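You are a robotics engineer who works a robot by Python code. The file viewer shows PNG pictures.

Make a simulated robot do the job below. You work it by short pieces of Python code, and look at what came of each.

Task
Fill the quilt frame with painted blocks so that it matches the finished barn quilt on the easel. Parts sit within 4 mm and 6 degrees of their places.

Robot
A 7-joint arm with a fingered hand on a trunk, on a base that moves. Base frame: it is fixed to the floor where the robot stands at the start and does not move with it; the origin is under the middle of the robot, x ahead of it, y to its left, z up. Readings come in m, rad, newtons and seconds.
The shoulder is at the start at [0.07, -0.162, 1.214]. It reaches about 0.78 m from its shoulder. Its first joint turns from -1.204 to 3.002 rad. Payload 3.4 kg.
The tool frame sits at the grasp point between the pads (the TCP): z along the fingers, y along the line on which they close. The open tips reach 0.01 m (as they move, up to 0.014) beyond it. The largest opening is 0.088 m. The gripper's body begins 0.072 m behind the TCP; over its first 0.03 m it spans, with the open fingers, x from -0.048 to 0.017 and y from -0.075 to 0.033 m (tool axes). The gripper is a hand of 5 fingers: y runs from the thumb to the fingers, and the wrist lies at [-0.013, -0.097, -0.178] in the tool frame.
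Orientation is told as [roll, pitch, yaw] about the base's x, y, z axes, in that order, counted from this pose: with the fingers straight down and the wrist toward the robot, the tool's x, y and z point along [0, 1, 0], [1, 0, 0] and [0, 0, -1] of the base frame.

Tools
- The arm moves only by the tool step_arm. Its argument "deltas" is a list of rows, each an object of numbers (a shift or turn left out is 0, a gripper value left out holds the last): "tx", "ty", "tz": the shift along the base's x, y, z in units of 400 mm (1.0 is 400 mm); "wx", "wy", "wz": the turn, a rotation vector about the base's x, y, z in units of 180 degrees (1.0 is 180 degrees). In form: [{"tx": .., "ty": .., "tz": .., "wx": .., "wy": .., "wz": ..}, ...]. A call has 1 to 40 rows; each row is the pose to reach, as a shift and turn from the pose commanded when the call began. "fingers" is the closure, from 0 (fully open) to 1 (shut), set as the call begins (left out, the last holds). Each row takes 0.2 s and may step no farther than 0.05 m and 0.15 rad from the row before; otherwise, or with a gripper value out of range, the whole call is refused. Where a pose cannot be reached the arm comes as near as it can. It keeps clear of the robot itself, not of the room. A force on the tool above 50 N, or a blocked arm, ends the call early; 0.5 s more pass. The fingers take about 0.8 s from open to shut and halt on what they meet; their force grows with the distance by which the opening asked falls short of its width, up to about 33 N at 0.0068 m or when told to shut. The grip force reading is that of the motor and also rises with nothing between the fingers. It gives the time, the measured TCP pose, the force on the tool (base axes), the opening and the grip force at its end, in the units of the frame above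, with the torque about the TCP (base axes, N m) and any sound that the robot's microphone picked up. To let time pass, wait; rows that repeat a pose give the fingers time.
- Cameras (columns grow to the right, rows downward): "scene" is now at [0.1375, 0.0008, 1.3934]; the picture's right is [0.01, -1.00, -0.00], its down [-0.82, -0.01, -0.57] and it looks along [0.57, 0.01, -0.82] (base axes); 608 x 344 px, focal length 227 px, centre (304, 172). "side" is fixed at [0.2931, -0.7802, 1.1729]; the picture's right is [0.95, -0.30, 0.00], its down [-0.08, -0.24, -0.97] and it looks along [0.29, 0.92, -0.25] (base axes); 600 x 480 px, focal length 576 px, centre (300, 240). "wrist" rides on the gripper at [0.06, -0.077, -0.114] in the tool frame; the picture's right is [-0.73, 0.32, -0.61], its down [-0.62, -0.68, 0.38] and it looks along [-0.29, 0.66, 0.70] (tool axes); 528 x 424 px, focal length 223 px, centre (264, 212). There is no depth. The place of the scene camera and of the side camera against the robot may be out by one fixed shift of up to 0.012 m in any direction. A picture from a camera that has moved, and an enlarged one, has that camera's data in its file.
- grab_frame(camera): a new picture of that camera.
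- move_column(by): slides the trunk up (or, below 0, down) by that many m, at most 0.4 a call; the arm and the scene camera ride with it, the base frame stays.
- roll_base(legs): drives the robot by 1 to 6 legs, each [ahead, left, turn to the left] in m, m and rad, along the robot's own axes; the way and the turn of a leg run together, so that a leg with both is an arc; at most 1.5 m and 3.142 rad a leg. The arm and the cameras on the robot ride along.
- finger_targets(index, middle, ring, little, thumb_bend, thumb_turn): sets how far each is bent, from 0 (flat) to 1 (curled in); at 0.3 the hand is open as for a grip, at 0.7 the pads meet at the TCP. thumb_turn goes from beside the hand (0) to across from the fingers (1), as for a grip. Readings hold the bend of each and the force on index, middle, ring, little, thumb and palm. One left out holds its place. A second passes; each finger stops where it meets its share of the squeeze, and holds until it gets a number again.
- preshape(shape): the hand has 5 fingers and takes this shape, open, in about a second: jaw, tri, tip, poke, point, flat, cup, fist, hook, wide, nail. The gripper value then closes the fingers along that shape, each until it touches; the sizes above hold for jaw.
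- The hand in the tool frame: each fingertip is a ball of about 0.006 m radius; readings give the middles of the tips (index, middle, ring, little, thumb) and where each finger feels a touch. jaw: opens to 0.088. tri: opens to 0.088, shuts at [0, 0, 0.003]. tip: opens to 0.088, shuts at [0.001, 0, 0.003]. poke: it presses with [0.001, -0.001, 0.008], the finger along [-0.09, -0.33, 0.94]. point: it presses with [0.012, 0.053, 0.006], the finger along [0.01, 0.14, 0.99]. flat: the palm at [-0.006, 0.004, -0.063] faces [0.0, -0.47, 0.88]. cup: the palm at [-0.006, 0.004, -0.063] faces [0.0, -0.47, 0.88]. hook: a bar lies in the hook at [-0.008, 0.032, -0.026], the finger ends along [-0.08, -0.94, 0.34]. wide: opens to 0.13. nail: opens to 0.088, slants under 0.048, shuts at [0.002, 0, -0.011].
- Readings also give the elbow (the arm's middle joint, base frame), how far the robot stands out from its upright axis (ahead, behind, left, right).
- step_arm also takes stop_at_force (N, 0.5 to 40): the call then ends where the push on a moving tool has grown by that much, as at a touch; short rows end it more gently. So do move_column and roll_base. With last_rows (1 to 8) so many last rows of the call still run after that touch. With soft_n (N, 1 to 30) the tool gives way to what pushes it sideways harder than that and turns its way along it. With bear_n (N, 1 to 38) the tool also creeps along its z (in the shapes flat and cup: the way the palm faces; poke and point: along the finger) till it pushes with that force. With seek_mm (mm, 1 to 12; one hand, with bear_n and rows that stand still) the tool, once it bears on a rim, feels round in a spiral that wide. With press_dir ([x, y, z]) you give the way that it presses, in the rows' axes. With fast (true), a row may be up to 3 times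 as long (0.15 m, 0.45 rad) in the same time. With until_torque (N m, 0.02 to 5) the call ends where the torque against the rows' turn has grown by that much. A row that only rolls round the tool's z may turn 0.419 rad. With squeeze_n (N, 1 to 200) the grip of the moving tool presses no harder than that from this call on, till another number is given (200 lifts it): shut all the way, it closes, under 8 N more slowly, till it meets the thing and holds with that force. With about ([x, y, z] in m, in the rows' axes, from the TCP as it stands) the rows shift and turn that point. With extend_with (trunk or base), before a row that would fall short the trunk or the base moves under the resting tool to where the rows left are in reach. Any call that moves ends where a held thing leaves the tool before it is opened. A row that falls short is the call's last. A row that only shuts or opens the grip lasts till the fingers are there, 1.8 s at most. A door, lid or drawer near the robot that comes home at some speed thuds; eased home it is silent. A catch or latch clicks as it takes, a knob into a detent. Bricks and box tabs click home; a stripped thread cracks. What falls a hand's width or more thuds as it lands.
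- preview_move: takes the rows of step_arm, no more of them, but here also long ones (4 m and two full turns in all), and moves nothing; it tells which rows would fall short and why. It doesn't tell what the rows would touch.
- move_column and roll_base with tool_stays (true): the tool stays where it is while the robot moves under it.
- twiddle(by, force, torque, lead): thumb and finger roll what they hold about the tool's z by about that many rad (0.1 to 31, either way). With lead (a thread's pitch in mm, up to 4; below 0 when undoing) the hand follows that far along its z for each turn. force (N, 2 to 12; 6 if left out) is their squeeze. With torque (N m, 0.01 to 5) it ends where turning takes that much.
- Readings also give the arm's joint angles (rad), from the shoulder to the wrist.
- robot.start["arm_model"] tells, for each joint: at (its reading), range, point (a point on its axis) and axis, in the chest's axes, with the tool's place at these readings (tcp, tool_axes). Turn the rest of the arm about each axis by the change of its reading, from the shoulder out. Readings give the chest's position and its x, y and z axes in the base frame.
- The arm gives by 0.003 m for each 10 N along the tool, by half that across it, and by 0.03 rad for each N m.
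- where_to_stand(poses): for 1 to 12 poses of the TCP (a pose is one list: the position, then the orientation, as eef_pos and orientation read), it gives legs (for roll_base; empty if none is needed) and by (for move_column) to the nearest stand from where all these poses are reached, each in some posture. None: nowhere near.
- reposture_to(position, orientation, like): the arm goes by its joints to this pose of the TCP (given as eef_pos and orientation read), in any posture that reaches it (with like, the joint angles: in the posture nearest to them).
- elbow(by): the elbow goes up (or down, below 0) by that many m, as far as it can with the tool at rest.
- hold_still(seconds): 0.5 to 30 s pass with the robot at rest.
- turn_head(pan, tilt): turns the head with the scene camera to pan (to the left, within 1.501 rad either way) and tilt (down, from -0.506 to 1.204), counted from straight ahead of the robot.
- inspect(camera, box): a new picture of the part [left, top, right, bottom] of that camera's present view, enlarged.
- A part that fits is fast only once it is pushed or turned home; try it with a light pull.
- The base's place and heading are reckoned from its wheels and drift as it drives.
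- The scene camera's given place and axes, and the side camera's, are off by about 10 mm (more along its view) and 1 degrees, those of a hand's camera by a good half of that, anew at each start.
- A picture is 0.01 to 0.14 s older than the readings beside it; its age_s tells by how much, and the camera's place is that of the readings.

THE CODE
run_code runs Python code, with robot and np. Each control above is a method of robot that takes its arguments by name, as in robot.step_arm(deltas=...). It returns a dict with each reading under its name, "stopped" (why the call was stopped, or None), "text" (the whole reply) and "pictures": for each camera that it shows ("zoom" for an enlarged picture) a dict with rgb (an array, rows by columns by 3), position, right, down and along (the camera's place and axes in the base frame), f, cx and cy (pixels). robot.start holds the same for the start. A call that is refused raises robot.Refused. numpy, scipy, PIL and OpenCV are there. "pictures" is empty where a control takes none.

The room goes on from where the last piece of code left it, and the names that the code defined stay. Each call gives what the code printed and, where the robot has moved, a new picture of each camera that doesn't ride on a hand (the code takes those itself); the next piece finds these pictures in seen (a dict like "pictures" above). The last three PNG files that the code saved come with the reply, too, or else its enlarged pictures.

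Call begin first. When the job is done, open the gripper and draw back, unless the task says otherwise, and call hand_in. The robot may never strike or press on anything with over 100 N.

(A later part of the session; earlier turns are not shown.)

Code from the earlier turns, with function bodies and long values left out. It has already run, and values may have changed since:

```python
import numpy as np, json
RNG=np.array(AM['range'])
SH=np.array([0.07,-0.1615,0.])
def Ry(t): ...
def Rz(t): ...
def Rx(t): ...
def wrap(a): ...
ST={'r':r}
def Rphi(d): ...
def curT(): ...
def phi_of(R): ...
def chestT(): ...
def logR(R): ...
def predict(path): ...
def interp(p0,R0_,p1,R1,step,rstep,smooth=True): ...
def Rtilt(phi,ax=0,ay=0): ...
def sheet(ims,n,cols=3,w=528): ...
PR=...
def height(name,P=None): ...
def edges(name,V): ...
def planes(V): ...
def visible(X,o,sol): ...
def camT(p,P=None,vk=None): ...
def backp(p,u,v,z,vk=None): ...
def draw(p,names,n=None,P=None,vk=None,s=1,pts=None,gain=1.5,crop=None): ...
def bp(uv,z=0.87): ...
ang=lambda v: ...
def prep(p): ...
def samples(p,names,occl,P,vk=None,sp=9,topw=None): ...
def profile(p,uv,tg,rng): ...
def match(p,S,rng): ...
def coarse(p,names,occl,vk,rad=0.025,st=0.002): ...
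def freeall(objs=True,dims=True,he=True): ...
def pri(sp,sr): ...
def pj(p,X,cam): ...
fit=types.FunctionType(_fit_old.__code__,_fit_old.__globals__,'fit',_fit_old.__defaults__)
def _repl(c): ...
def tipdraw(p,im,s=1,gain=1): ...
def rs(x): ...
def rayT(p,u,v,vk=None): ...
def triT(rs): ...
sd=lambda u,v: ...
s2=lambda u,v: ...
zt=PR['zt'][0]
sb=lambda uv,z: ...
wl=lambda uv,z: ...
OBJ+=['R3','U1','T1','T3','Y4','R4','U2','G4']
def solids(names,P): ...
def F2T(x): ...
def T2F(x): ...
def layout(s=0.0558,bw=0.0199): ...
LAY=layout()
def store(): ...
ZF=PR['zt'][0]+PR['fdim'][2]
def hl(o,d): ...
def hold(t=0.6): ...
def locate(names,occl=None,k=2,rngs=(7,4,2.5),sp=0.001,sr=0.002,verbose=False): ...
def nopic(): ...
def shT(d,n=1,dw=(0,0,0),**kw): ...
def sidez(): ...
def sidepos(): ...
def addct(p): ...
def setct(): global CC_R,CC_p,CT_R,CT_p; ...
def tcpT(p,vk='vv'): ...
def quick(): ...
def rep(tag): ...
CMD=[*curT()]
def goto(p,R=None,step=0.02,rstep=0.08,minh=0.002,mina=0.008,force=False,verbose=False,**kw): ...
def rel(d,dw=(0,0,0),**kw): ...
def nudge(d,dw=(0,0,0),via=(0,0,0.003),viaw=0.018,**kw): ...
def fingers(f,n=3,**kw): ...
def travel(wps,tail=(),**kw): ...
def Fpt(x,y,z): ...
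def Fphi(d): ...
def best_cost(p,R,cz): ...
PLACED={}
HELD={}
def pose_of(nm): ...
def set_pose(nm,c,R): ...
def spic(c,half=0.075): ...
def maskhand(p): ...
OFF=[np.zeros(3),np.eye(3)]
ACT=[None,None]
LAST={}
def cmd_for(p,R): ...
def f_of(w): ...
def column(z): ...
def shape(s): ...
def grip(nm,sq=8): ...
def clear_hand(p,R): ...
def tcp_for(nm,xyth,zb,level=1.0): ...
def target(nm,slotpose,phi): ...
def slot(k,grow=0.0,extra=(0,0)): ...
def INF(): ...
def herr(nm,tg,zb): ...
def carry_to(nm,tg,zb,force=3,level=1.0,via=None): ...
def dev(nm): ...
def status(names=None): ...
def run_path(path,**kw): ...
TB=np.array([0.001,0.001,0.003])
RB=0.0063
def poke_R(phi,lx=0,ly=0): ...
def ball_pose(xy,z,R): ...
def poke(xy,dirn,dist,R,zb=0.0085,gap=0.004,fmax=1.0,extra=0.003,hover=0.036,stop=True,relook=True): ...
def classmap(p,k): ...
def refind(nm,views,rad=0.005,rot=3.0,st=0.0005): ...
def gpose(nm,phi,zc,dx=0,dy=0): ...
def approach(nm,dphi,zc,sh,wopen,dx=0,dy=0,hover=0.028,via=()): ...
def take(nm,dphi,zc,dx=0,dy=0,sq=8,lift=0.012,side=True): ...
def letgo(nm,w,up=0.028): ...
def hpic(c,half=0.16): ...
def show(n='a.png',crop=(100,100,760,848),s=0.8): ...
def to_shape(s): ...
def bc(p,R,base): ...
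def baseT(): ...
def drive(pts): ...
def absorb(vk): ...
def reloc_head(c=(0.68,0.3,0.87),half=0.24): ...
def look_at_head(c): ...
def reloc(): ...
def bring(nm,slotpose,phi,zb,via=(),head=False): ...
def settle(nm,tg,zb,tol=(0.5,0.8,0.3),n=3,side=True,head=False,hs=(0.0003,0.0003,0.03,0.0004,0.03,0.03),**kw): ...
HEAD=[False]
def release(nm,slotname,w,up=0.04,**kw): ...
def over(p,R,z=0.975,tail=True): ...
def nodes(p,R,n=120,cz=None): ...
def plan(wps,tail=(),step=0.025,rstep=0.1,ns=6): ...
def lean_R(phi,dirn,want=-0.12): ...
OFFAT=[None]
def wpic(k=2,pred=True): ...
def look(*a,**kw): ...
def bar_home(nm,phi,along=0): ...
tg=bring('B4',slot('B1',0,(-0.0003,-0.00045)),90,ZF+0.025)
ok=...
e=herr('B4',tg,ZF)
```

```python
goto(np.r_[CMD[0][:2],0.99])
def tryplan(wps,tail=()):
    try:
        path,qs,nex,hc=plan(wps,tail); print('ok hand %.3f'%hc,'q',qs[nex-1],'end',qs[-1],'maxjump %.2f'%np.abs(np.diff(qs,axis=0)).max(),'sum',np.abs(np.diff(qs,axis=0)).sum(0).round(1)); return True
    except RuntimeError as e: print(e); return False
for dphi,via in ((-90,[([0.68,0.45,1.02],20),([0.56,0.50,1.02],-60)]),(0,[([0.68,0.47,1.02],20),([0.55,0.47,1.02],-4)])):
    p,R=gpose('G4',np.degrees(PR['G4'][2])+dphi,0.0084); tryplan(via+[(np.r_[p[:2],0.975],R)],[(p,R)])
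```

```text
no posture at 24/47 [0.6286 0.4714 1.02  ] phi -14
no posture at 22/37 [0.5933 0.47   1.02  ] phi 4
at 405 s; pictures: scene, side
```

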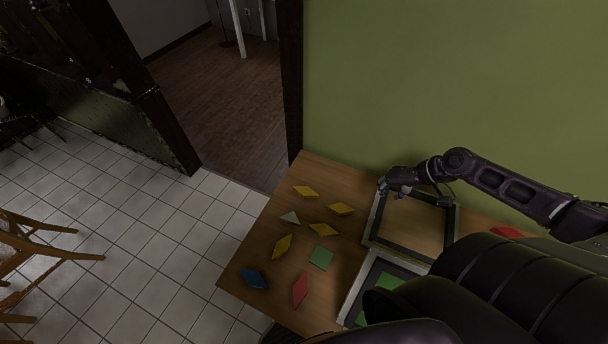

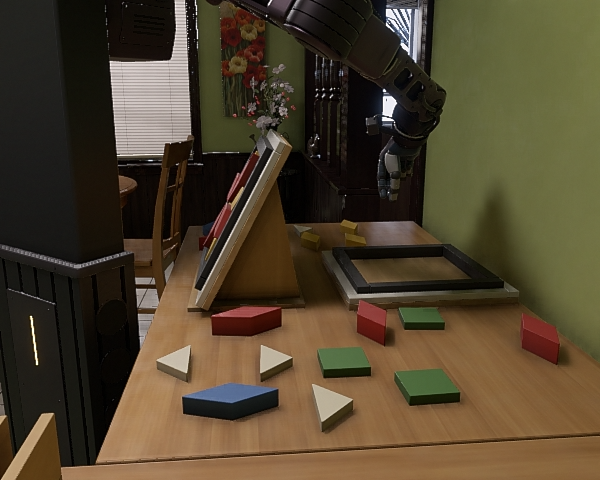

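```python
def fmap(pts,phis,cz=None):
    print('      '+' '.join(f'{f:5d}' for f in phis))
    for p in pts: print(p,' '.join(f'{str(best_cost(np.array(p),Rphi(f),cz)):>5}' for f in phis))
phis=list(range(-120,301,30))
pts=[[0.70,0.40,1.0],[0.70,0.55,1.0],[0.62,0.47,1.0],[0.62,0.58,1.0],[0.54,0.47,1.0],[0.54,0.58,1.0],[0.48,0.43,1.0],[0.48,0.43,0.87],[0.46,0.55,1.0]]
fmap(pts,phis); fmap(pts,phis,1.45)
print(chestT()[0],chestT()[1]@SH+chestT()[0])
```

```text
-120   -90   -60   -30     0    30    60    90   120   150   180   210   240   270   300
[0.7, 0.4, 1.0]     -   2.8   2.5   2.2   0.6   0.0   0.0   0.0   0.1   1.2   2.6   3.4     -   2.8   2.5
[0.7, 0.55, 1.0]     -     -   2.3   1.3   0.4   0.0   0.0   0.0   0.1   1.3     -     -     -     -   2.3
[0.62, 0.47, 1.0]   1.8   2.2   2.6     -     -   0.4   0.0   0.0   0.0   0.0   0.0   1.0   1.8   2.2   2.6
[0.62, 0.58, 1.0]     -     -   2.6   1.9   1.3   0.1   0.0   0.0   0.0   0.0   0.5     -     -     -   2.6
[0.54, 0.47, 1.0]   0.8   1.6   2.3     -     -     -   1.3   0.2   0.0   0.0   0.0   0.1   0.8   1.6   2.3
[0.54, 0.58, 1.0]   2.0   2.5   2.3   2.2   2.3   1.4   0.0   0.0   0.0   0.0   0.0   0.6   2.0   2.5   2.3
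[0.48, 0.43, 1.0]   0.4   1.2   2.3     -     -     -     H     H     H   0.0   0.0   0.0   0.4   1.2   2.3
[0.48, 0.43, 0.87]   0.1   0.6   1.8     -   2.2     H     H     H     H     H   0.0   0.0   0.1   0.6   1.8
[0.46, 0.55, 1.0]   0.5   1.3   1.9   2.6   3.4     -   1.6   0.1   0.0   0.0   0.0   0.0   0.5   1.3   1.9
       -120   -90   -60   -30     0    30    60    90   120   150   180   210   240   270   300
[0.7, 0.4, 1.0]   1.5   1.3   1.2   0.9   0.1   0.0   0.0   0.0   0.1   1.2   2.4   2.3   1.5   1.3   1.2
[0.7, 0.55, 1.0]     -     -   1.4   0.6   0.0   0.0   0.0   0.0   0.1     -     -     -     -     -   1.4
[0.62, 0.47, 1.0]   1.2   1.4   1.7   2.0   1.6   0.0   0.0   0.0   0.0   0.0   0.0   0.6   1.2   1.4   1.7
[0.62, 0.58, 1.0]     -     -   1.9   1.3   0.7   0.0   0.0   0.0   0.0   0.0   0.9     -     -     -   1.9
[0.54, 0.47, 1.0]   0.5   1.2   2.0     -   2.7   1.4   0.7   0.1   0.0   0.0   0.0   0.0   0.5   1.2   2.0
[0.54, 0.58, 1.0]   1.8   2.3   2.0   1.9   1.9   0.9   0.0   0.0   0.0   0.0   0.0   0.6   1.8   2.3   2.0
[0.48, 0.43, 1.0]   0.2   0.9   2.2     -   2.3   0.6     H     H     H   0.0   0.0   0.0   0.2   0.9   2.2
[0.48, 0.43, 0.87]   0.0   0.3   1.1   2.5   1.5     H     H     H     H     H   0.0   0.0   0.0   0.3   1.1
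[0.46, 0.55, 1.0]   0.4   1.2   2.0   2.8     -   1.4   0.5   0.0   0.0   0.0   0.0   0.0   0.4   1.2   2.0
[0.1783 0.3121 1.3805] [0.3483 0.2663 1.3801]
at 405 s; pictures: none, as the robot has not moved
```

```python
approach('G4',180,0.0086,'tri',0.066,via=[([0.66,0.42,1.02],100),([0.56,0.47,1.02],165)]); show('b.png')
take('G4',180,0.0086); show()
```

```text
look: off [ 2.  -0.9  0.4] rot [-0.24  0.1  -0.08] sd [0.16 0.21 0.51] inl [210 236] F None | G4 d [ 0.14 -0.07 -0.09] [58, 73]
open 0.067 [[0.0065, 0.0384, 0.0038], [-0.0075, 0.0387, 0.0023], [0.0001, -0.0403, 0.0032]] q [0.908, 0.948, -1.829, 1.731, 1.799, -0.794, -1.702] clr [0.043 0.062]
STOPPED: stopped in row 5: the force on the tool changed by as much as was asked; the commanded pose now lies on the ro
touched on the way down [0.1, 1.0, 0.0, 0.0, 0.0, 0.1]
Traceback (most recent call last):
  File "code68", line 3, in <module>
    take('G4',180,0.0086); show()
    ~~~~^^^^^^^^^^^^^^^^^
  File "code51", line 17, in take
    if r['stopped'] or max(r['finger forces'])>0.6: print('touched on the way down',r['finger forces']); raise RuntimeError('touch')
                                                                                                         ^^^^^^^^^^^^^^^^^^^^^^^^^^^
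RuntimeError: touch
at 416 s; pictures: scene, side, b.png
```

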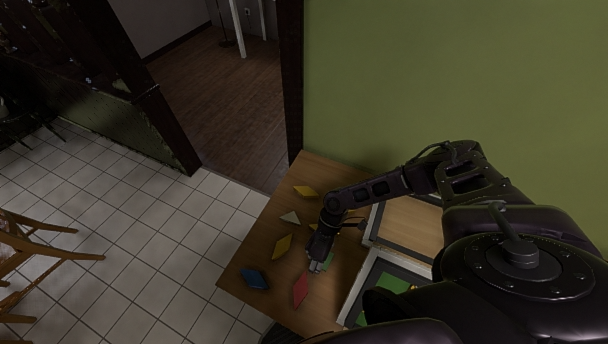

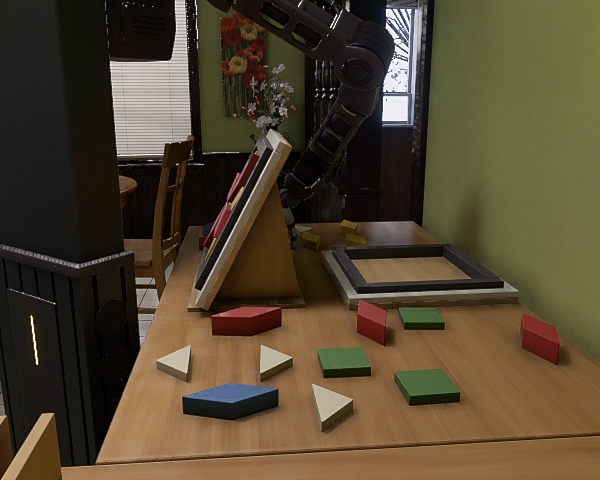

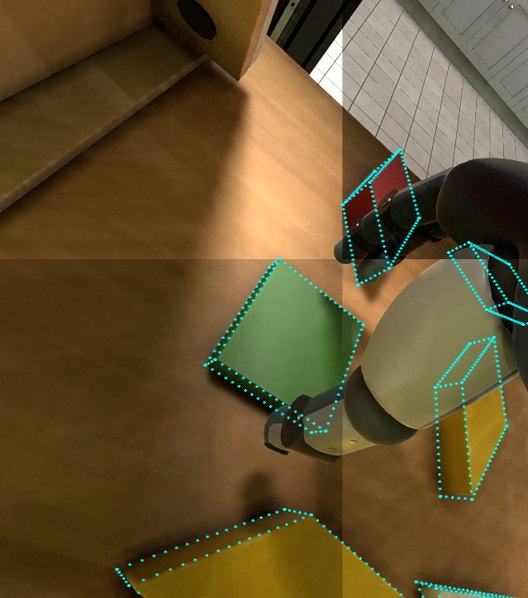

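```python
r=hold(); print(r['mean force'],r['finger forces'],r['fingertips']); print([l for l in r['text'].split('\n') if 'touch' in l])
look(free=['G4','R4']); print('TCP over table',(ACT[0][2]-zt)*1000,'cmd',(CMD[0][2]-zt)*1000); show()
```

```text
[0.05, -0.5, 1.04] [0.1, 1.0, 0.0, 0.0, 0.0, 0.0] [[0.0065, 0.0384, 0.0038], [-0.0067, 0.039, 0.0039], [-0.0207, -0.0059, -0.0456], [-0.0297, -0.007, -0.0517], [0.0001, -0.0403, 0.0032]]
['touch: [-, [-0.0111, 0.039, 0.0098], -, -, -]']
look: off [ 1.4 -0.8  0.4] rot [-0.35  0.16  0.  ] sd [0.24 0.25 0.39] inl [184 208] F None | G4 d [-0.63  0.12  0.54] [43, 61] | R4 d [-1.22 -0.06 -0.11] [35, 36]
TCP over table 12.620117369731343 cmd 12.206973140425514
at 416 s; pictures: scene, side, a.png
```

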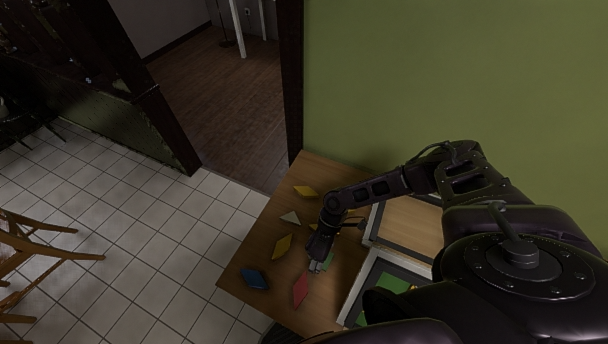

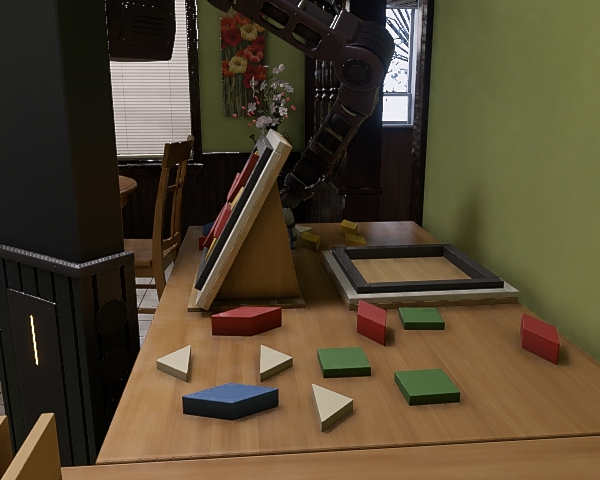

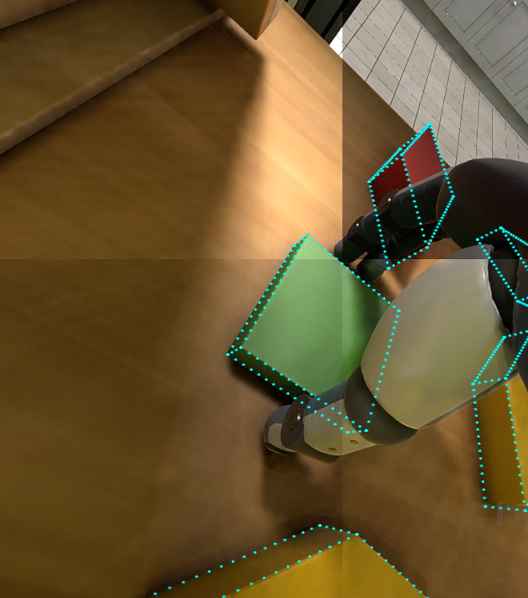

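```python
grip('G4',8)
r=rel([0,0,0.012],step=0.004); look(); print('lifted: opening',r['opening'],r['finger forces'],[l for l in r['text'].split('\n') if 'touch' in l]); show()
```

```text
grip: opening 0.0506 force 8.1 [4.0, 4.5, 0.1, 0.1, 7.6, 0.0] tips [[0.0068, 0.0309, 0.0042], [-0.0069, 0.0312, 0.0035], [0.0001, -0.0333, 0.0034]] F [-0.31, 0.6, 0.78]
look: off [ 2.  -0.8  0.5] rot [-0.42  0.1  -0.08] sd [0.16 0.22 0.36] inl [185 204] F None | G4 d [ 0.51 -0.58 -0.47] [46, 56]
in hand [0.5 0.1 7.2] yaw -179.93
look: off [ 1.9 -0.5  0.7] rot [ 0.1   0.29 -0.05] sd [0.15 0.22 0.36] inl [146 152] F None | held G4 at [0.6 0.  7.3] slip [ 0.09 -0.07  0.09] [ 0.48 -0.56  0.25] tilt [ 1.04 -0.33] [48, 56]
lifted: opening 0.0506 [3.7, 3.9, 0.0, 0.0, 7.5, 0.0] ['touch: [[0.0071, 0.0279, 0.0046], [-0.0082, 0.0269, 0.0032], -, -, [0.0003, -0.0292, 0.0029]]']
at 420 s; pictures: scene, side, a.png
```

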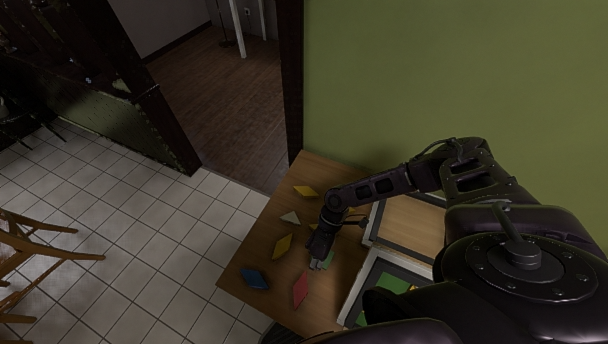

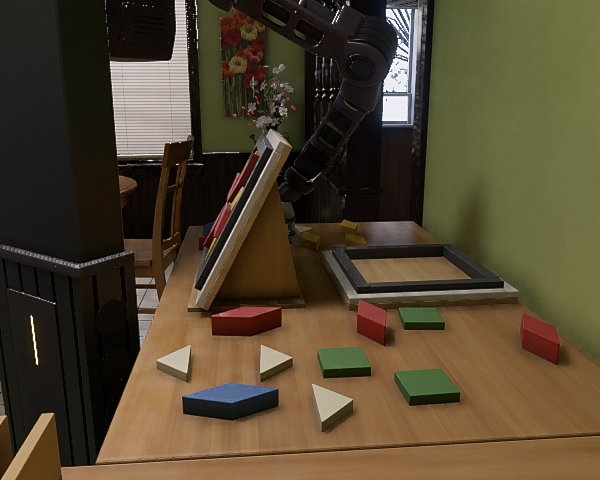

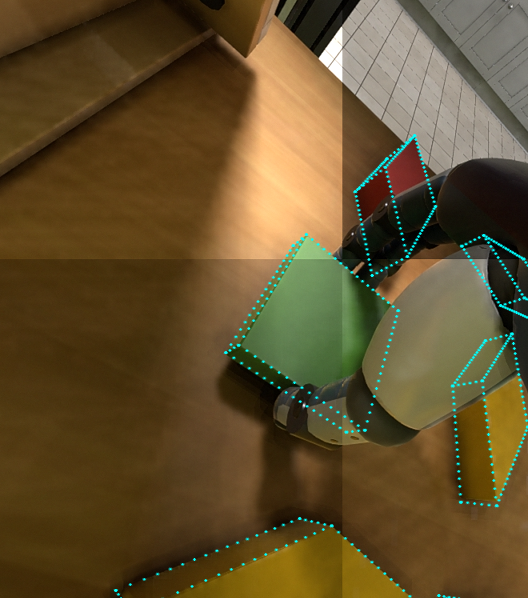

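```python
def Fpose(x,y,deg=0): return np.array([x,y,np.radians(deg)])
tg=bring('G4',Fpose(-0.0675,0.0455),90,ZF+0.024,via=[([0.56,0.47,1.01],165),([0.65,0.40,1.01],110)])
assert not LAST['bad']
ok=settle('G4',tg,ZF+0.010,tol=(1,1,0.8),n=1)
if ok: ok=settle('G4',tg,ZF+0.0018,n=1)
e=herr('G4',tg,ZF)
if e[2]<4: release('G4','G1',0.062)
show()
```

```text
Traceback (most recent call last):
  File "code60", line 5, in bring
    travel(list(via)+[(p1,R)],tail=[(p2,R),(p-[0,0,zb-ZF],R)],verbose=False)
    ~~~~~~^^^^^^^^^^^^^^^^^^^^^^^^^^^^^^^^^^^^^^^^^^^^^^^^^^^^^^^^^^^^^^^^^^
  File "code39", line 32, in travel
    r=_travel0(wps,tail,**kw); P_,R_=wps[-1]; CMD[:]=[np.array(P_,float),Rphi(R_) if np.isscalar(R_) else R_]; return r
  File "code21", line 43, in travel
    path,qs,nex,hc=plan(wps,tail)
                   ~~~~^^^^^^^^^^
  File "code62", line 28, in plan
    if prevC.min()>1e5: raise RuntimeError(f'no continuous path at {k}/{len(path)} {p} phi {phi_of(R):.0f}')
                        ^^^^^^^^^^^^^^^^^^^^^^^^^^^^^^^^^^^^^^^^^^^^^^^^^^^^^^^^^^^^^^^^^^^^^^^^^^^^^^^^^^^^
RuntimeError: no continuous path at 31/35 [0.6333 0.2502 0.9373] phi 92
at 422 s; pictures: scene, side
```

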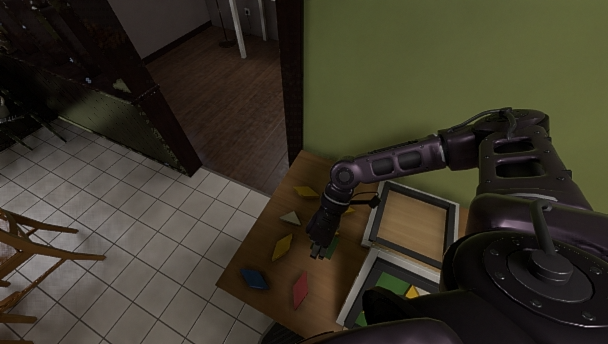

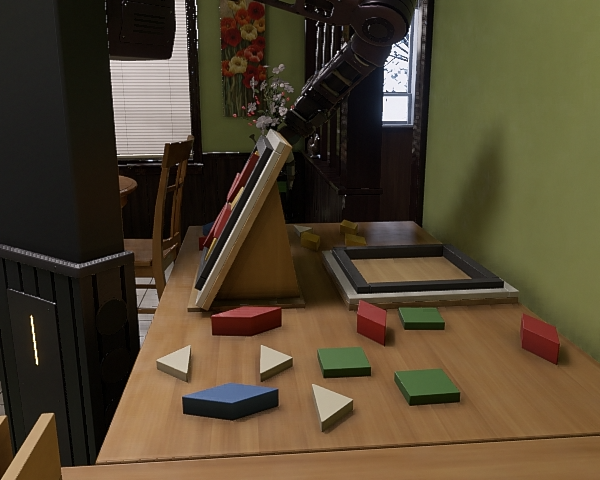

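```python
tg=bring('G4',Fpose(-0.0455,0.0665),180,ZF+0.024,via=[([0.56,0.47,1.01],175),([0.64,0.40,1.01],175)])
assert not LAST['bad']
ok=settle('G4',tg,ZF+0.010,tol=(1,1,0.8),n=1)
if ok: ok=settle('G4',tg,ZF+0.0018,n=1)
e=herr('G4',tg,ZF)
if e[2]<4: release('G4','G1',0.062)
show()
```

```text
at [0.6552 0.2735 0.9109] phi -178.4 q [1.079, 1.178, -2.086, 1.236, 2.29, -1.115, -2.623] clr [0.069 0.064] chz 1.381
look: off [ 1.3  1.1 -0. ] rot [ 0.12  0.09 -0.26] sd [0.09 0.1  0.08] inl [351 411] F [44, 68] | held G4 at [ 0.7 -0.2  6.6] slip [ 0.13 -0.26 -0.74] [-0.25  0.88  0.02] tilt [-0.76  0.32] [83, 120]
hover err [ 1.59  1.    0.69 -0.28 -0.76  0.32]
  G4 z10.0 err [ 0.1  -0.93  0.32  0.23 -0.3   0.4 ] inhand [ 0.7 -0.3  6.4] F [0.2, 0.6, -0.2] ff [3.8 4.  7.7] fit [89, 120] [19, 54]
  G4 z1.8 err [-0.12 -0.13 -0.46  0.02 -0.36 -0.44] inhand [ 0.7 -0.4  6.5] F [0.5, 0.8, 0.3] ff [3.8 3.9 7.7] fit [93, 120] [13, 13]
open 0.0606 [0.1, 2.6, 0.1, 0.0, 0.1, 0.0] [2.3, 0.2, 1.1]
POOR FIT look: off [0.5 0.4 0.3] rot [ 0.04  0.17 -0.32] sd [0.09 0.08 0.08] inl [ 773 1104] F [138, 216] | G4 d [-0.28  0.17  0.24] [145, 173]
G4->G1: out -0.81 side -21.45 yaw +0.27  |21.5|
at 435 s; pictures: scene, side, a.png
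```

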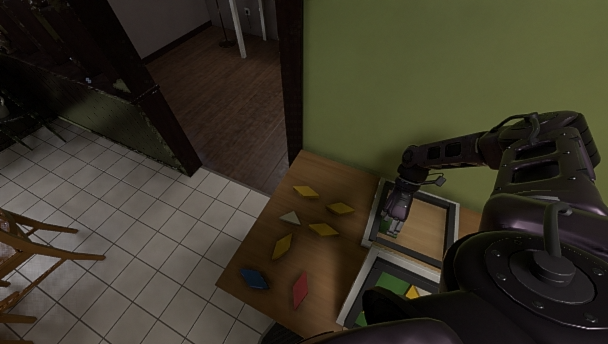

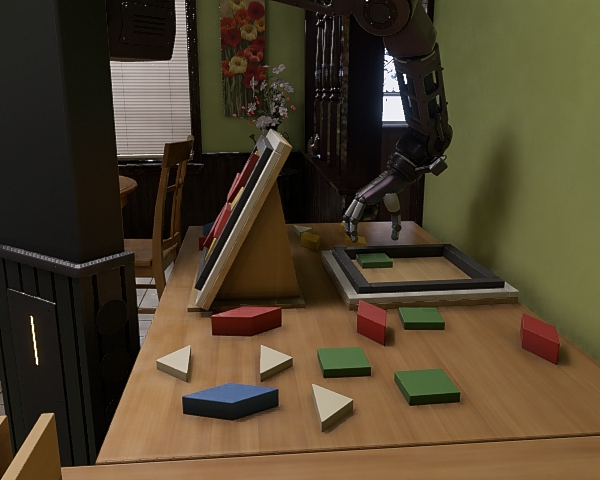

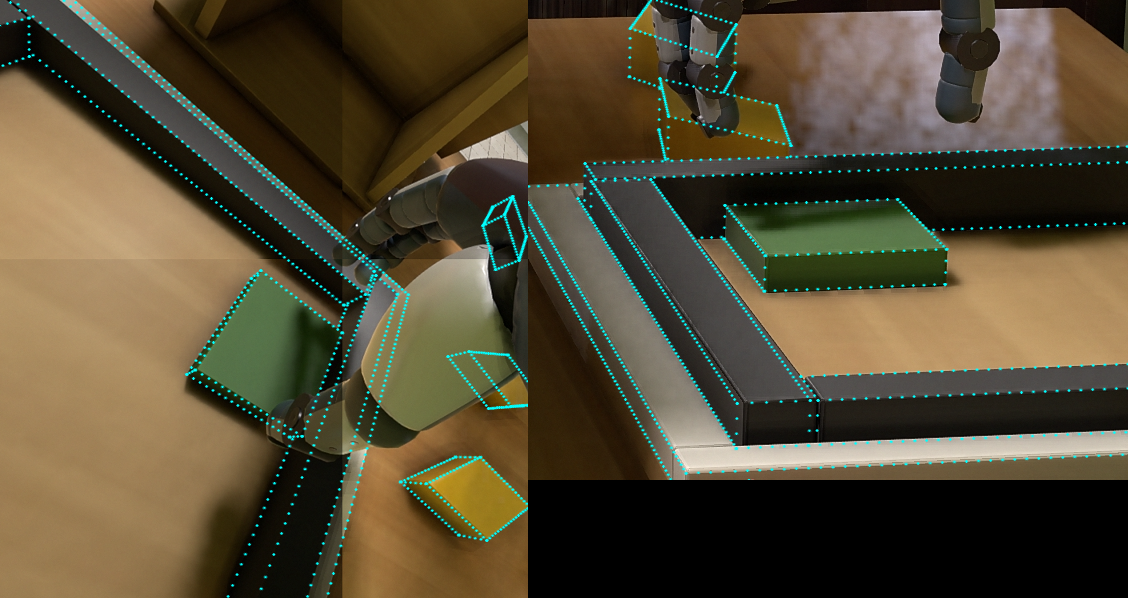

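```python
def survey(poses,head=False,search=None,fs=(0.002,0.002,0.03),names=None,pic=True):
    V=[]
    for k,(p,R) in enumerate(poses):
        if CMD[0][2]<0.97: goto(np.r_[CMD[0][:2],0.985])
        travel([(p,R)],verbose=False); V.append((wpic(pred=False),f's{k}')); PR[f's{k}']=np.zeros(6)
    fr=names or INF(); st=[k for k in OBJ if k not in HELD]; pv={vk:(0,[0.0012]*3+[0.0015]*3) for p,vk in V}
    for cc,half in ((Fpt(-0.06,0,0.01),0.1),(Fpt(0.06,0,0.01),0.1)): V.append((spic(cc,half),None))
    if head:
        V.append((hpic(Fpt(0,0,0.01),0.15),'vh')); PR['vh']=np.zeros(6); pv['vh']=(0,[0.002]*3+[0.002]*3)
    fit(V,st,{k:None for k in pv},rngs=(9,6,4),prior=pv,verbose=False); F0=PR['F'].copy()
    if search:
        for k in fr:
            if k!='F': refind(k,V,*search)
    res=fit(V,st,{**{k:None for k in pv},**{k:None for k in fr}},rngs=(6,4,3,2,2),prior={**pv,**{k:(PR[k].copy(),fs) for k in fr}})
    print('frame moved',np.round((PR['F']-F0)*[1000,1000,57.3],2),'views',[np.round(PR[k][:3]*1000,1).tolist() for k in pv]); status(); print({k:res['st'].get(k) for k in fr})
    if pic: sheet([draw(p,OBJ,vk=vk,crop=(0,0,760,848) if p['cam']=='wrist' else None) for p,vk in V],'a.png',min(4,len(V)),430)
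    OFFAT[0]=None; store(); return V
V=survey([([0.70,0.22,1.02],Rtilt(150,15,0)),([0.71,0.22,1.05],Rtilt(80,18,0))])
```

```text
fit: n 2831 good 2791 inl 2500 rms 0.43
frame moved [-0.16 -0.85  0.03] views [[-0.4, 0.6, 0.9], [0.0, -0.6, -0.4]]
B2->B2: out -0.24 side -0.04 yaw +0.50  |0.2|
B1->B3: out +1.00 side -0.33 yaw +0.03  |1.1|
B3->B0: out +0.69 side -1.41 yaw +0.08  |1.6|
B4->B1: out -0.17 side -0.58 yaw -0.16  |0.6|
G4->G1: out -1.08 side -21.79 yaw +0.24  |21.8|
{'F': [518, 609], 'B2': [346, 357], 'B1': [478, 493], 'B3': [289, 309], 'B4': [309, 364], 'G4': [159, 186]}
at 442 s; pictures: scene, side, a.png
```

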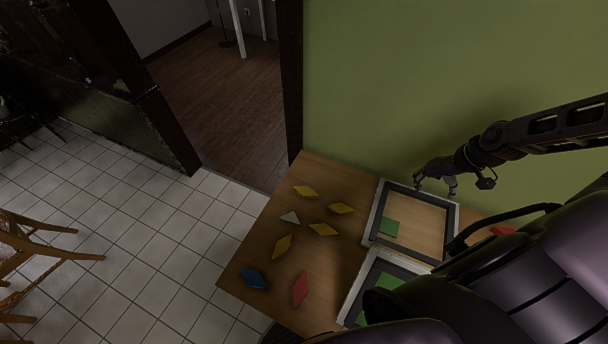

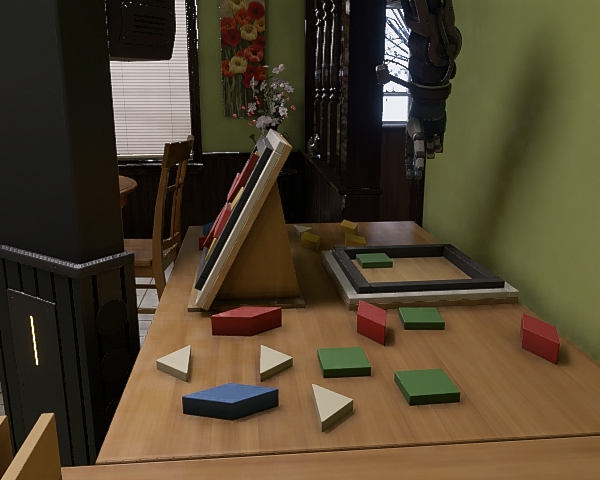

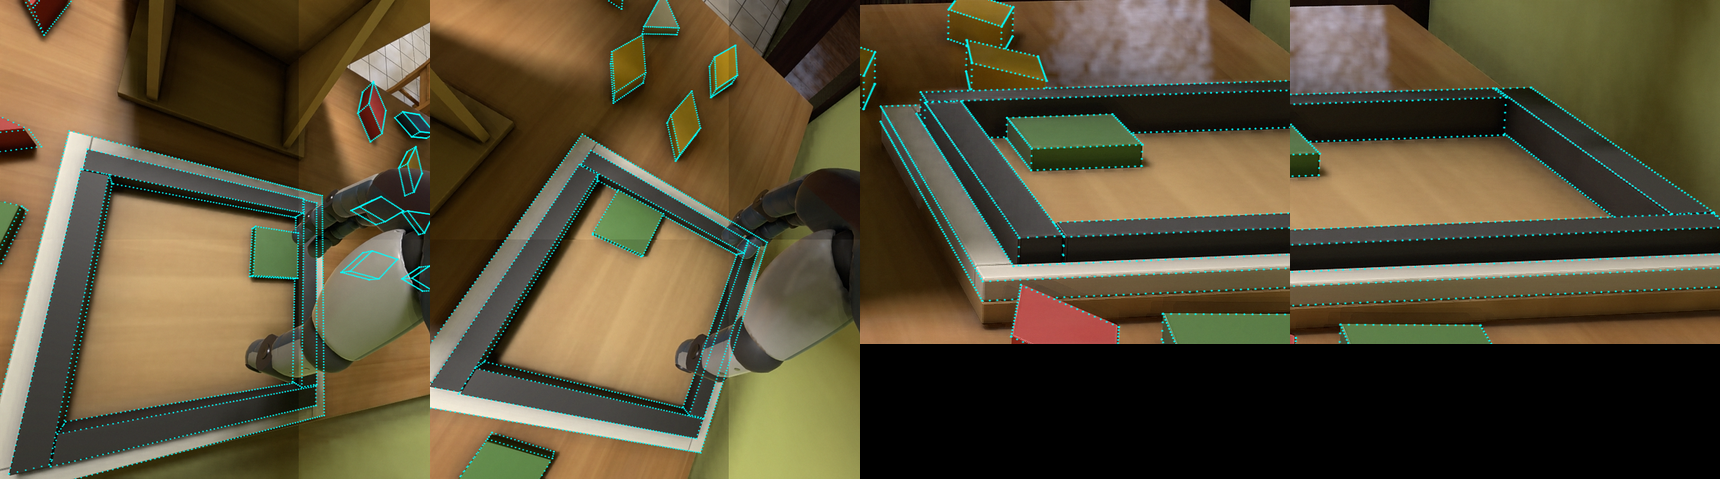

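```python
SEAT=0.0696
def square_push(nm,axis,phi,want=0.15):
    k=PLACED[nm]; sg=np.sign(LAY[k][:2]); x=T2F(PR[nm]); d=np.zeros(2); d[axis]=sg[axis]; to_shape('poke')
    dist=SEAT-x[axis]*sg[axis]
    ok=poke(x[:2]-d*0.0274,d,dist,lean_R(phi,d,want),fmax=1.3)
    x[axis]=SEAT*sg[axis]; x[2]=np.round(x[2]/(np.pi/2))*np.pi/2; PR[nm]=F2T(x)
    kk=int(k[1]); bars=[b for b in PLACED if b[0]=='B' and int(PLACED[b][1]) in (kk,(kk+1)%4)]
    look(free=[nm]+bars,side=True,head=HEAD[0],search=(0.003,1.0),show=False); status([nm]+bars); store()
for f in (90,110,135,160,180):
    R=lean_R(f,[-1,0],0.15); print(f,best_cost(ball_pose([-0.01,0.066],0.0085,R),R,None),best_cost(ball_pose([-0.035,0.066],0.0085,R),R,None),end=' | ')
    R=lean_R(f,[0,1],0.15); print(best_cost(ball_pose([-0.069,0.03],0.0085,R),R,None))
square_push('G4',0,135); square_push('G4',1,135); show()
```

```text
90 0.0 0.0 | 0.0
110 0.8 0.1 | 0.0
135 H - | 0.0
160 H - | 0.0
180 H - | 0.0
Traceback (most recent call last):
  File "code61", line 21, in over
    travel([(np.r_[min(p[0],0.765),p[1],z],R)],tail=[(p,R)] if tail else (),verbose=False); return goto(p,R)
    ~~~~~~^^^^^^^^^^^^^^^^^^^^^^^^^^^^^^^^^^^^^^^^^^^^^^^^^^^^^^^^^^^^^^^^^^^^^^^^^^^^^^^^
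  File "code39", line 32, in travel
    r=_travel0(wps,tail,**kw); P_,R_=wps[-1]; CMD[:]=[np.array(P_,float),Rphi(R_) if np.isscalar(R_) else R_]; return r
  File "code21", line 43, in travel
    path,qs,nex,hc=plan(wps,tail)
                   ~~~~^^^^^^^^^^
  File "code62", line 24, in plan
    if len(Q)==0: raise RuntimeError(f'no posture at {k}/{len(path)} {p} phi {phi_of(R):.0f}')
                  ^^^^^^^^^^^^^^^^^^^^^^^^^^^^^^^^^^^^^^^^^^^^^^^^^^^^^^^^^^^^^^^^^^^^^^^^^^^^
RuntimeError: no posture at 15/24 [0.6964 0.263  0.9875] phi 126
at 444 s; pictures: scene, side
```

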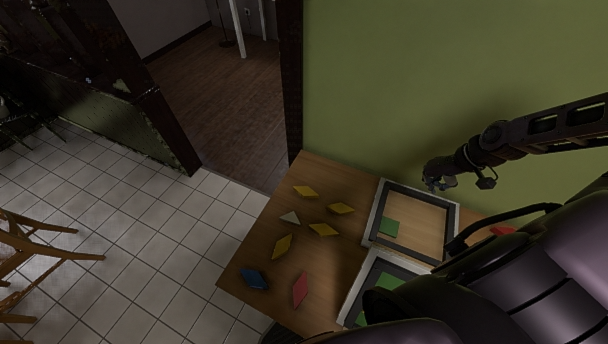

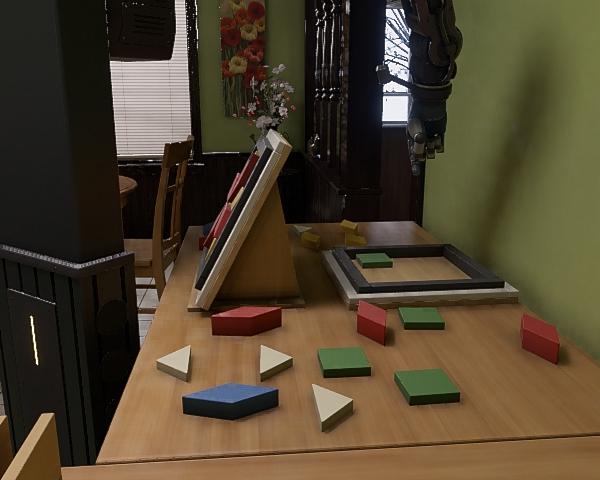

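```python
def choose_push(xy,d,dist,want,phis=range(-45,181,15)):
    c=[]; cur_=phi_of(CMD[1])
    for f in phis:
        R=lean_R(f,d,want); s=np.array(xy)-np.array(d)*0.0103; e=s+np.array(d)*(dist+0.007)
        cs=[best_cost(ball_pose(q,z,R),R,None) for q,z in((s,0.0085),(e,0.0085),(s,0.1))]
        if any(isinstance(v,str) for v in cs) or min(clear_hand(ball_pose(q,0.0085,R),R) for q in(s,e))<0.012: continue
        c.append((max(cs)+abs(wrap(np.radians(f-cur_)))*0.35+np.arccos(-R[2,2])*1.2,f,R,s,e))
    for _,f,R,s,e in sorted(c,key=lambda t:t[0]):
        ph=ball_pose(s,0.036,R); pe=ball_pose(e,0.0085,R)
        if np.linalg.norm(logR(R@CMD[1].T))<=0.6 and np.linalg.norm(ph-CMD[0])<=0.15 and CMD[0][2]<0.96:
            path=interp(*CMD,ph,R,0.02,0.08)+interp(ph,R,ball_pose(s,0.0085,R),R,0.02,0.08)+[(pe,R)]; q,er,h,a=predict(path)
            if er<0.001 and h>0.005 and a>0.015 and np.minimum(q-RNG[:,0],RNG[:,1]-q).min()>0.1: goto(ph-OFF[0],R); return R
        try: over(ph,R); return R
        except RuntimeError as ex: print(f,ex)
    raise RuntimeError('no way to push')
def poke(xy,dirn,dist,want=-0.12,zb=0.0085,gap=0.004,fmax=1.0,extra=0.003,hover=0.036,stop=True,phis=range(-45,181,15)):
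    d=np.array(dirn,float); d/=np.linalg.norm(d); s=np.array(xy)-d*(RB+gap); dT=Rz(PR['F'][2])@np.r_[d,0]
    to_shape('poke'); R=choose_push(xy,d,dist,want,phis); look(show=False)
    if LAST['bad']: raise RuntimeError('poor fit')
    tb=np.array(ST['r']['fingertips'][0])*0.4+TB*0.6
    p,Rc=cmd_for(Fpt(s[0],s[1],zb)-R@tb,R)
    r=goto(p,Rc,step=0.005,stop_at_force=2.5)
    if r['stopped'] or r['finger forces'][0]>0.5: print('touch on the way down',r['finger forces'],curT()[0][2]-ZF); rel([0,0,0.03]); raise RuntimeError('touch')
    go=gap+dist-(0.001 if stop else 0); r=goto(p+dT*go,step=0.002,stop_at_force=3); log=[r['finger forces'][0]]
    while stop and not r['stopped'] and log[-1]<fmax and go<gap+dist+extra:
        go+=0.0011; r=goto(p+dT*go,stop_at_force=3); log.append(r['finger forces'][0])
    print('poke phi %.0f: went %.1f of %.1f mm'%(phi_of(R),(go-gap)*1000,dist*1000),log)
    rel(-dT*0.004,step=0.004); rel([0,0,hover-zb],step=0.012); return True
def square_push(nm,axis,want=0.15):
    k=PLACED[nm]; sg=np.sign(LAY[k][:2]); x=T2F(PR[nm]); d=np.zeros(2); d[axis]=sg[axis]
    poke(x[:2]-d*0.0274,d,SEAT-x[axis]*sg[axis],want,fmax=1.3)
    x[axis]=SEAT*sg[axis]; x[2]=np.round(x[2]/(np.pi/2))*np.pi/2; PR[nm]=F2T(x)
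    kk=int(k[1]); bars=[b for b in PLACED if b[0]=='B' and int(PLACED[b][1]) in (kk,(kk+1)%4)]
    look(free=[nm]+bars,side=True,head=HEAD[0],search=(0.002,0.8),show=False); status([nm]+bars); store()
square_push('G4',0); square_push('G4',1); show()
```

```text
90 no continuous path at 13/16 [0.6929 0.2708 0.9531] phi 92
75 no continuous path at 13/16 [0.6922 0.2706 0.9532] phi 77
poke phi 47: went 27.4 of 24.0 mm [0.0, 0.8, 1.2, 0.7, 2.6]
G4->G1: out -1.27 side +1.33 yaw -0.16  |1.8|
B2->B2: out +0.99 side -0.35 yaw -0.15  |1.0|
B4->B1: out -0.06 side +0.84 yaw -0.24  |0.8|
poke phi -178: went 5.8 of 3.5 mm [0.1, 0.1, 0.7, 2.4]
G4->G1: out +1.61 side +1.42 yaw +0.24  |2.1|
B2->B2: out +1.02 side -0.06 yaw -0.05  |1.0|
B4->B1: out +0.33 side -0.31 yaw -0.20  |0.5|
at 474 s; pictures: scene, side, a.png
```

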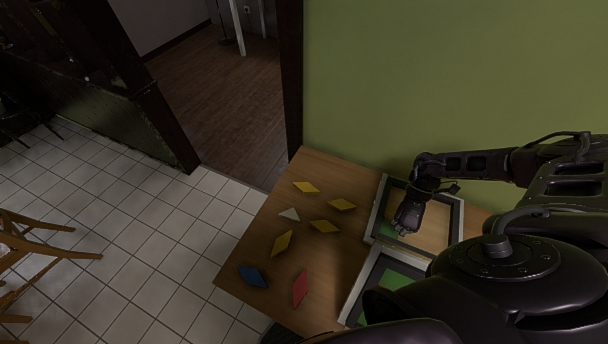

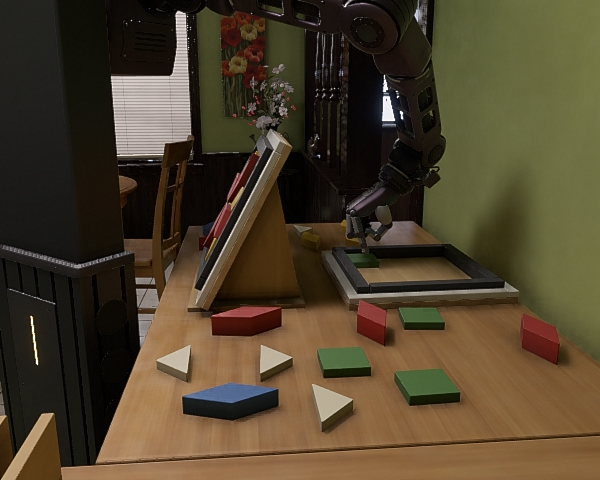

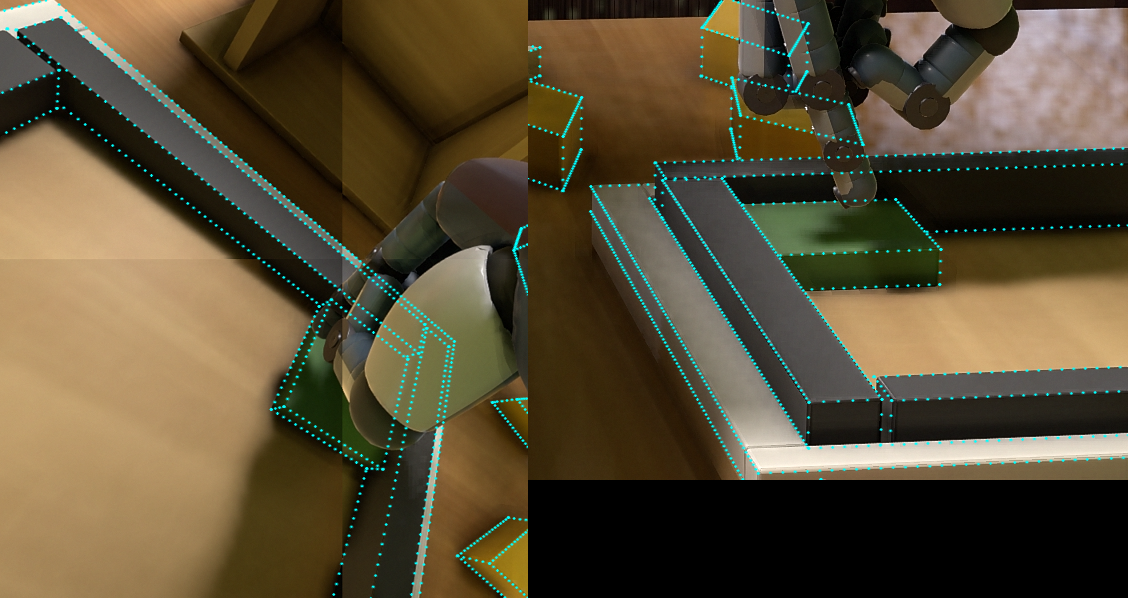

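```python
def gpose(nm,phi,zc,dx=0,dy=0):
    c,_=pose_of(nm); R=Rphi(phi); p=np.r_[c[:2],c[2]-height(nm)/2+zc+0.003]+R@[dx,dy,0]
    if nm[0]=='T': p=p+Rz(PR[nm][2])@[0.0064,0,0]
    if nm[0] in 'GT': R=R@Rx(np.radians(-2))@Ry(np.radians(-2))
    return p,R
def take(nm,dphi,zc,dx=0,dy=0,sq=8,lift=0.012,side=True):
    assert not LAST['bad']
    p,R=cmd_for(*gpose(nm,np.degrees(PR[nm][2])+dphi,zc,dx,dy)); thin=nm[0] in 'GT'
    goto(p+[0,0,0.016],R,step=0.01,stop_at_force=3); r=goto(p+[0,0,0.0024 if thin else 0],R,step=0.004,stop_at_force=2.5)
    if r['stopped'] or max(r['finger forces'])>0.6: print('touched on the way down',r['finger forces'],r['text'].split('touch')[-1][:120]); raise RuntimeError('touch')
    if thin:
        for i in range(2):
            r=rel([0,0,-0.0012],stop_at_force=2.5)
            if r['stopped'] or max(r['finger forces'])>0.3: print('table felt at step',i,r['finger forces']); break
    grip(nm,sq)
    r=rel([0,0,lift],step=0.004); look(side=side); print('lifted: opening',r['opening'],r['finger forces'],[l for l in r['text'].split('\n') if l.startswith('touch')])
approach('T4',180,0.0085,'tri',0.048,via=[([0.64,0.40,1.01],175)]); show('b.png')
take('T4',180,0.0085,sq=6); show()
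```

```text
look: off [ 1.2 -1.  -0.3] rot [ 0.09  0.1  -0.1 ] sd [0.16 0.12 0.3 ] inl [368 436] F None | T4 d [0.08 0.24 0.01] [61, 64]
open 0.0462 [[0.0074, 0.0286, 0.0031], [-0.0068, 0.03, 0.0038], [-0.0001, -0.0296, 0.0021]] q [1.241, 0.482, -2.166, 1.007, -0.646, 1.087, 0.846] clr [0.161 0.125]
table felt at step 1 [0.1, 0.0, 0.1, 0.1, 1.2, 0.1]
STOPPED: stopped in row 5: the held thing left the tool; the commanded pose is now the measured one
grip: opening 0.0021 force 4.3 [0.4, 0.0, 0.0, 0.0, 2.3, 0.0] tips [[0.0082, 0.0057, 0.0037], [-0.0068, 0.0049, 0.0046], [0.0005, -0.0112, 0.0023]] F [0.61, -0.26, 1.43]
POOR FIT look: off [ 1.7 -0.  -0.4] rot [ 0.17  0.06 -0.04] sd [0.16 0.14 0.23] inl [274 432] F None | T4 d [ 3.54 -1.75  3.36] [4, 42]
in hand [2.6 3.5 7.6] yaw 183.48
POOR FIT look: off [ 1.5  0.1 -1.2] rot [ 0.21  0.04 -0.07] sd [0.18 0.16 0.38] inl [200 390] F None | held T4 at [2.6 3.4 7.5] slip [-0.01 -0.16 -0.06] [-0.1   0.02 -1.13] tilt [0.06 0.04] [14, 85]
lifted: opening 0.0 [0.1, 0.1, 0.1, 0.1, 0.0, 0.0] []
at 490 s; pictures: scene, side, b.png, a.png
```

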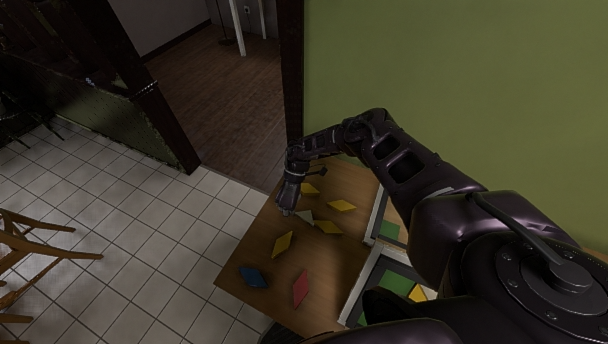

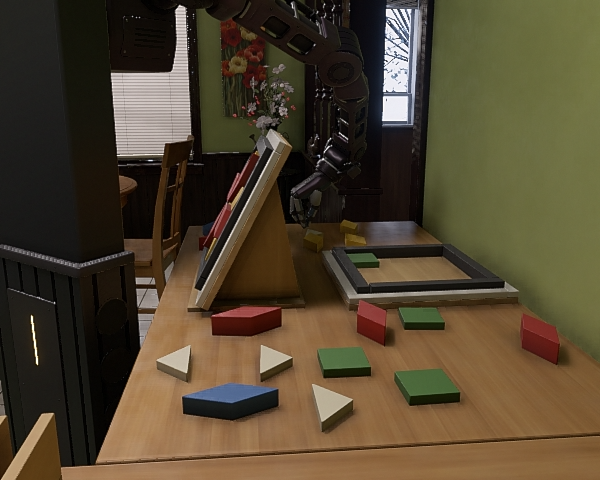

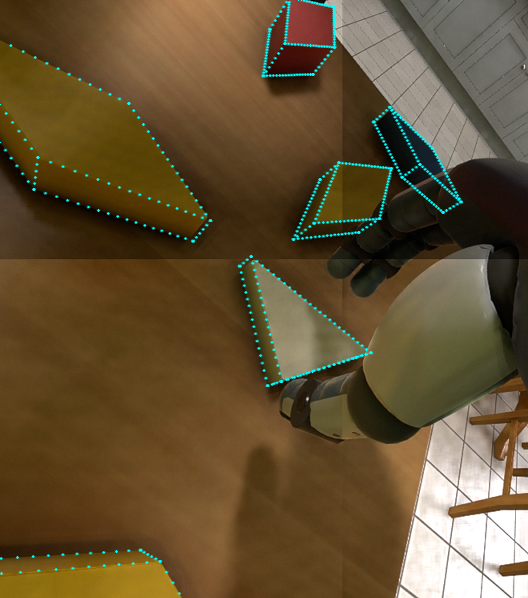

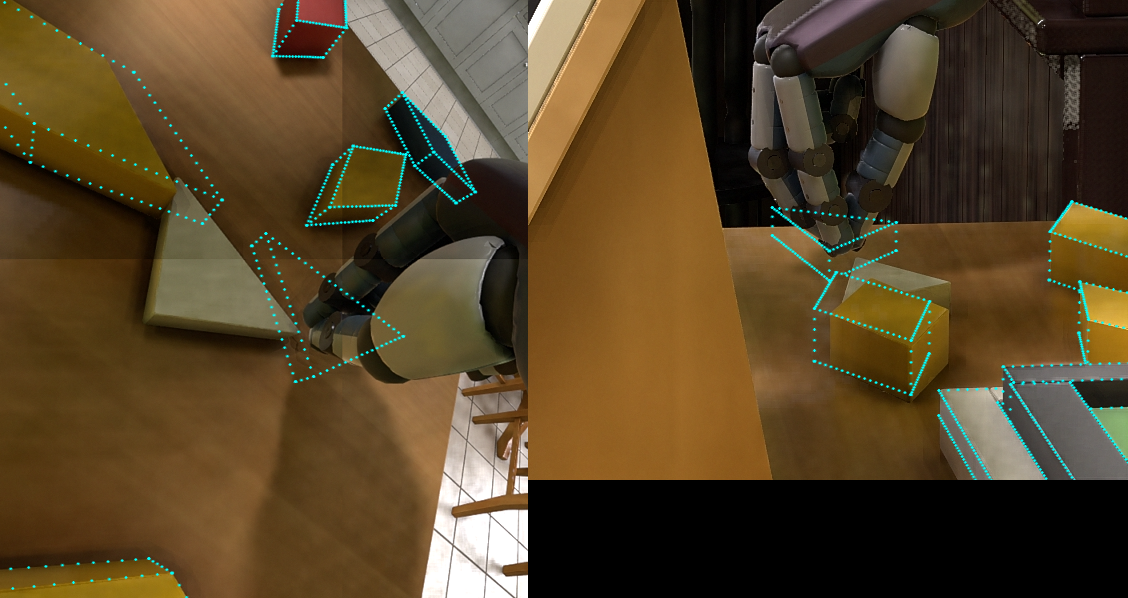

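```python
HELD.clear(); PR['T4']=PR['T4'][:3].copy()
p=LAST['p']; q=lambda u,v,z: backp(p,100+u/0.8,100+v/0.8,zt+z,'vv')[:2]
X=np.array([q(149,311,0.011),q(177,178,0.011),q(297,330,0.011)]); print(X,np.linalg.norm(X-np.roll(X,1,0),axis=1))
PR['T4']=np.r_[X.mean(0),ang(X[0]-(X[1]+X[2])/2)]; PR['Y3'][:2]+=[0.005,-0.004]
rel([0,0,0.04]); fingers(f_of(0.05))
look(free=['T4','Y3'],side=True,search=(0.009,12)); show()
for k in('T4','Y3'): print(k,PR[k][:2],np.degrees(PR[k][2]))
```

```text
[[0.594  0.5147]
 [0.551  0.4862]
 [0.563  0.5576]] [0.0529 0.0515 0.0724]
look: off [ 1.4 -0.3 -1.3] rot [ 0.06  0.14 -0.03] sd [0.17 0.14 0.38] inl [683 756] F [51, 59] | T4 d [-0.34  0.72  1.22] [104, 113] | Y3 d [ 0.22 -5.75 -7.39] [175, 188]
T4 [0.569  0.5202] -9.91454452824996
Y3 [0.5629 0.4435] 91.39034873982702
at 493 s; pictures: scene, side, a.png
```

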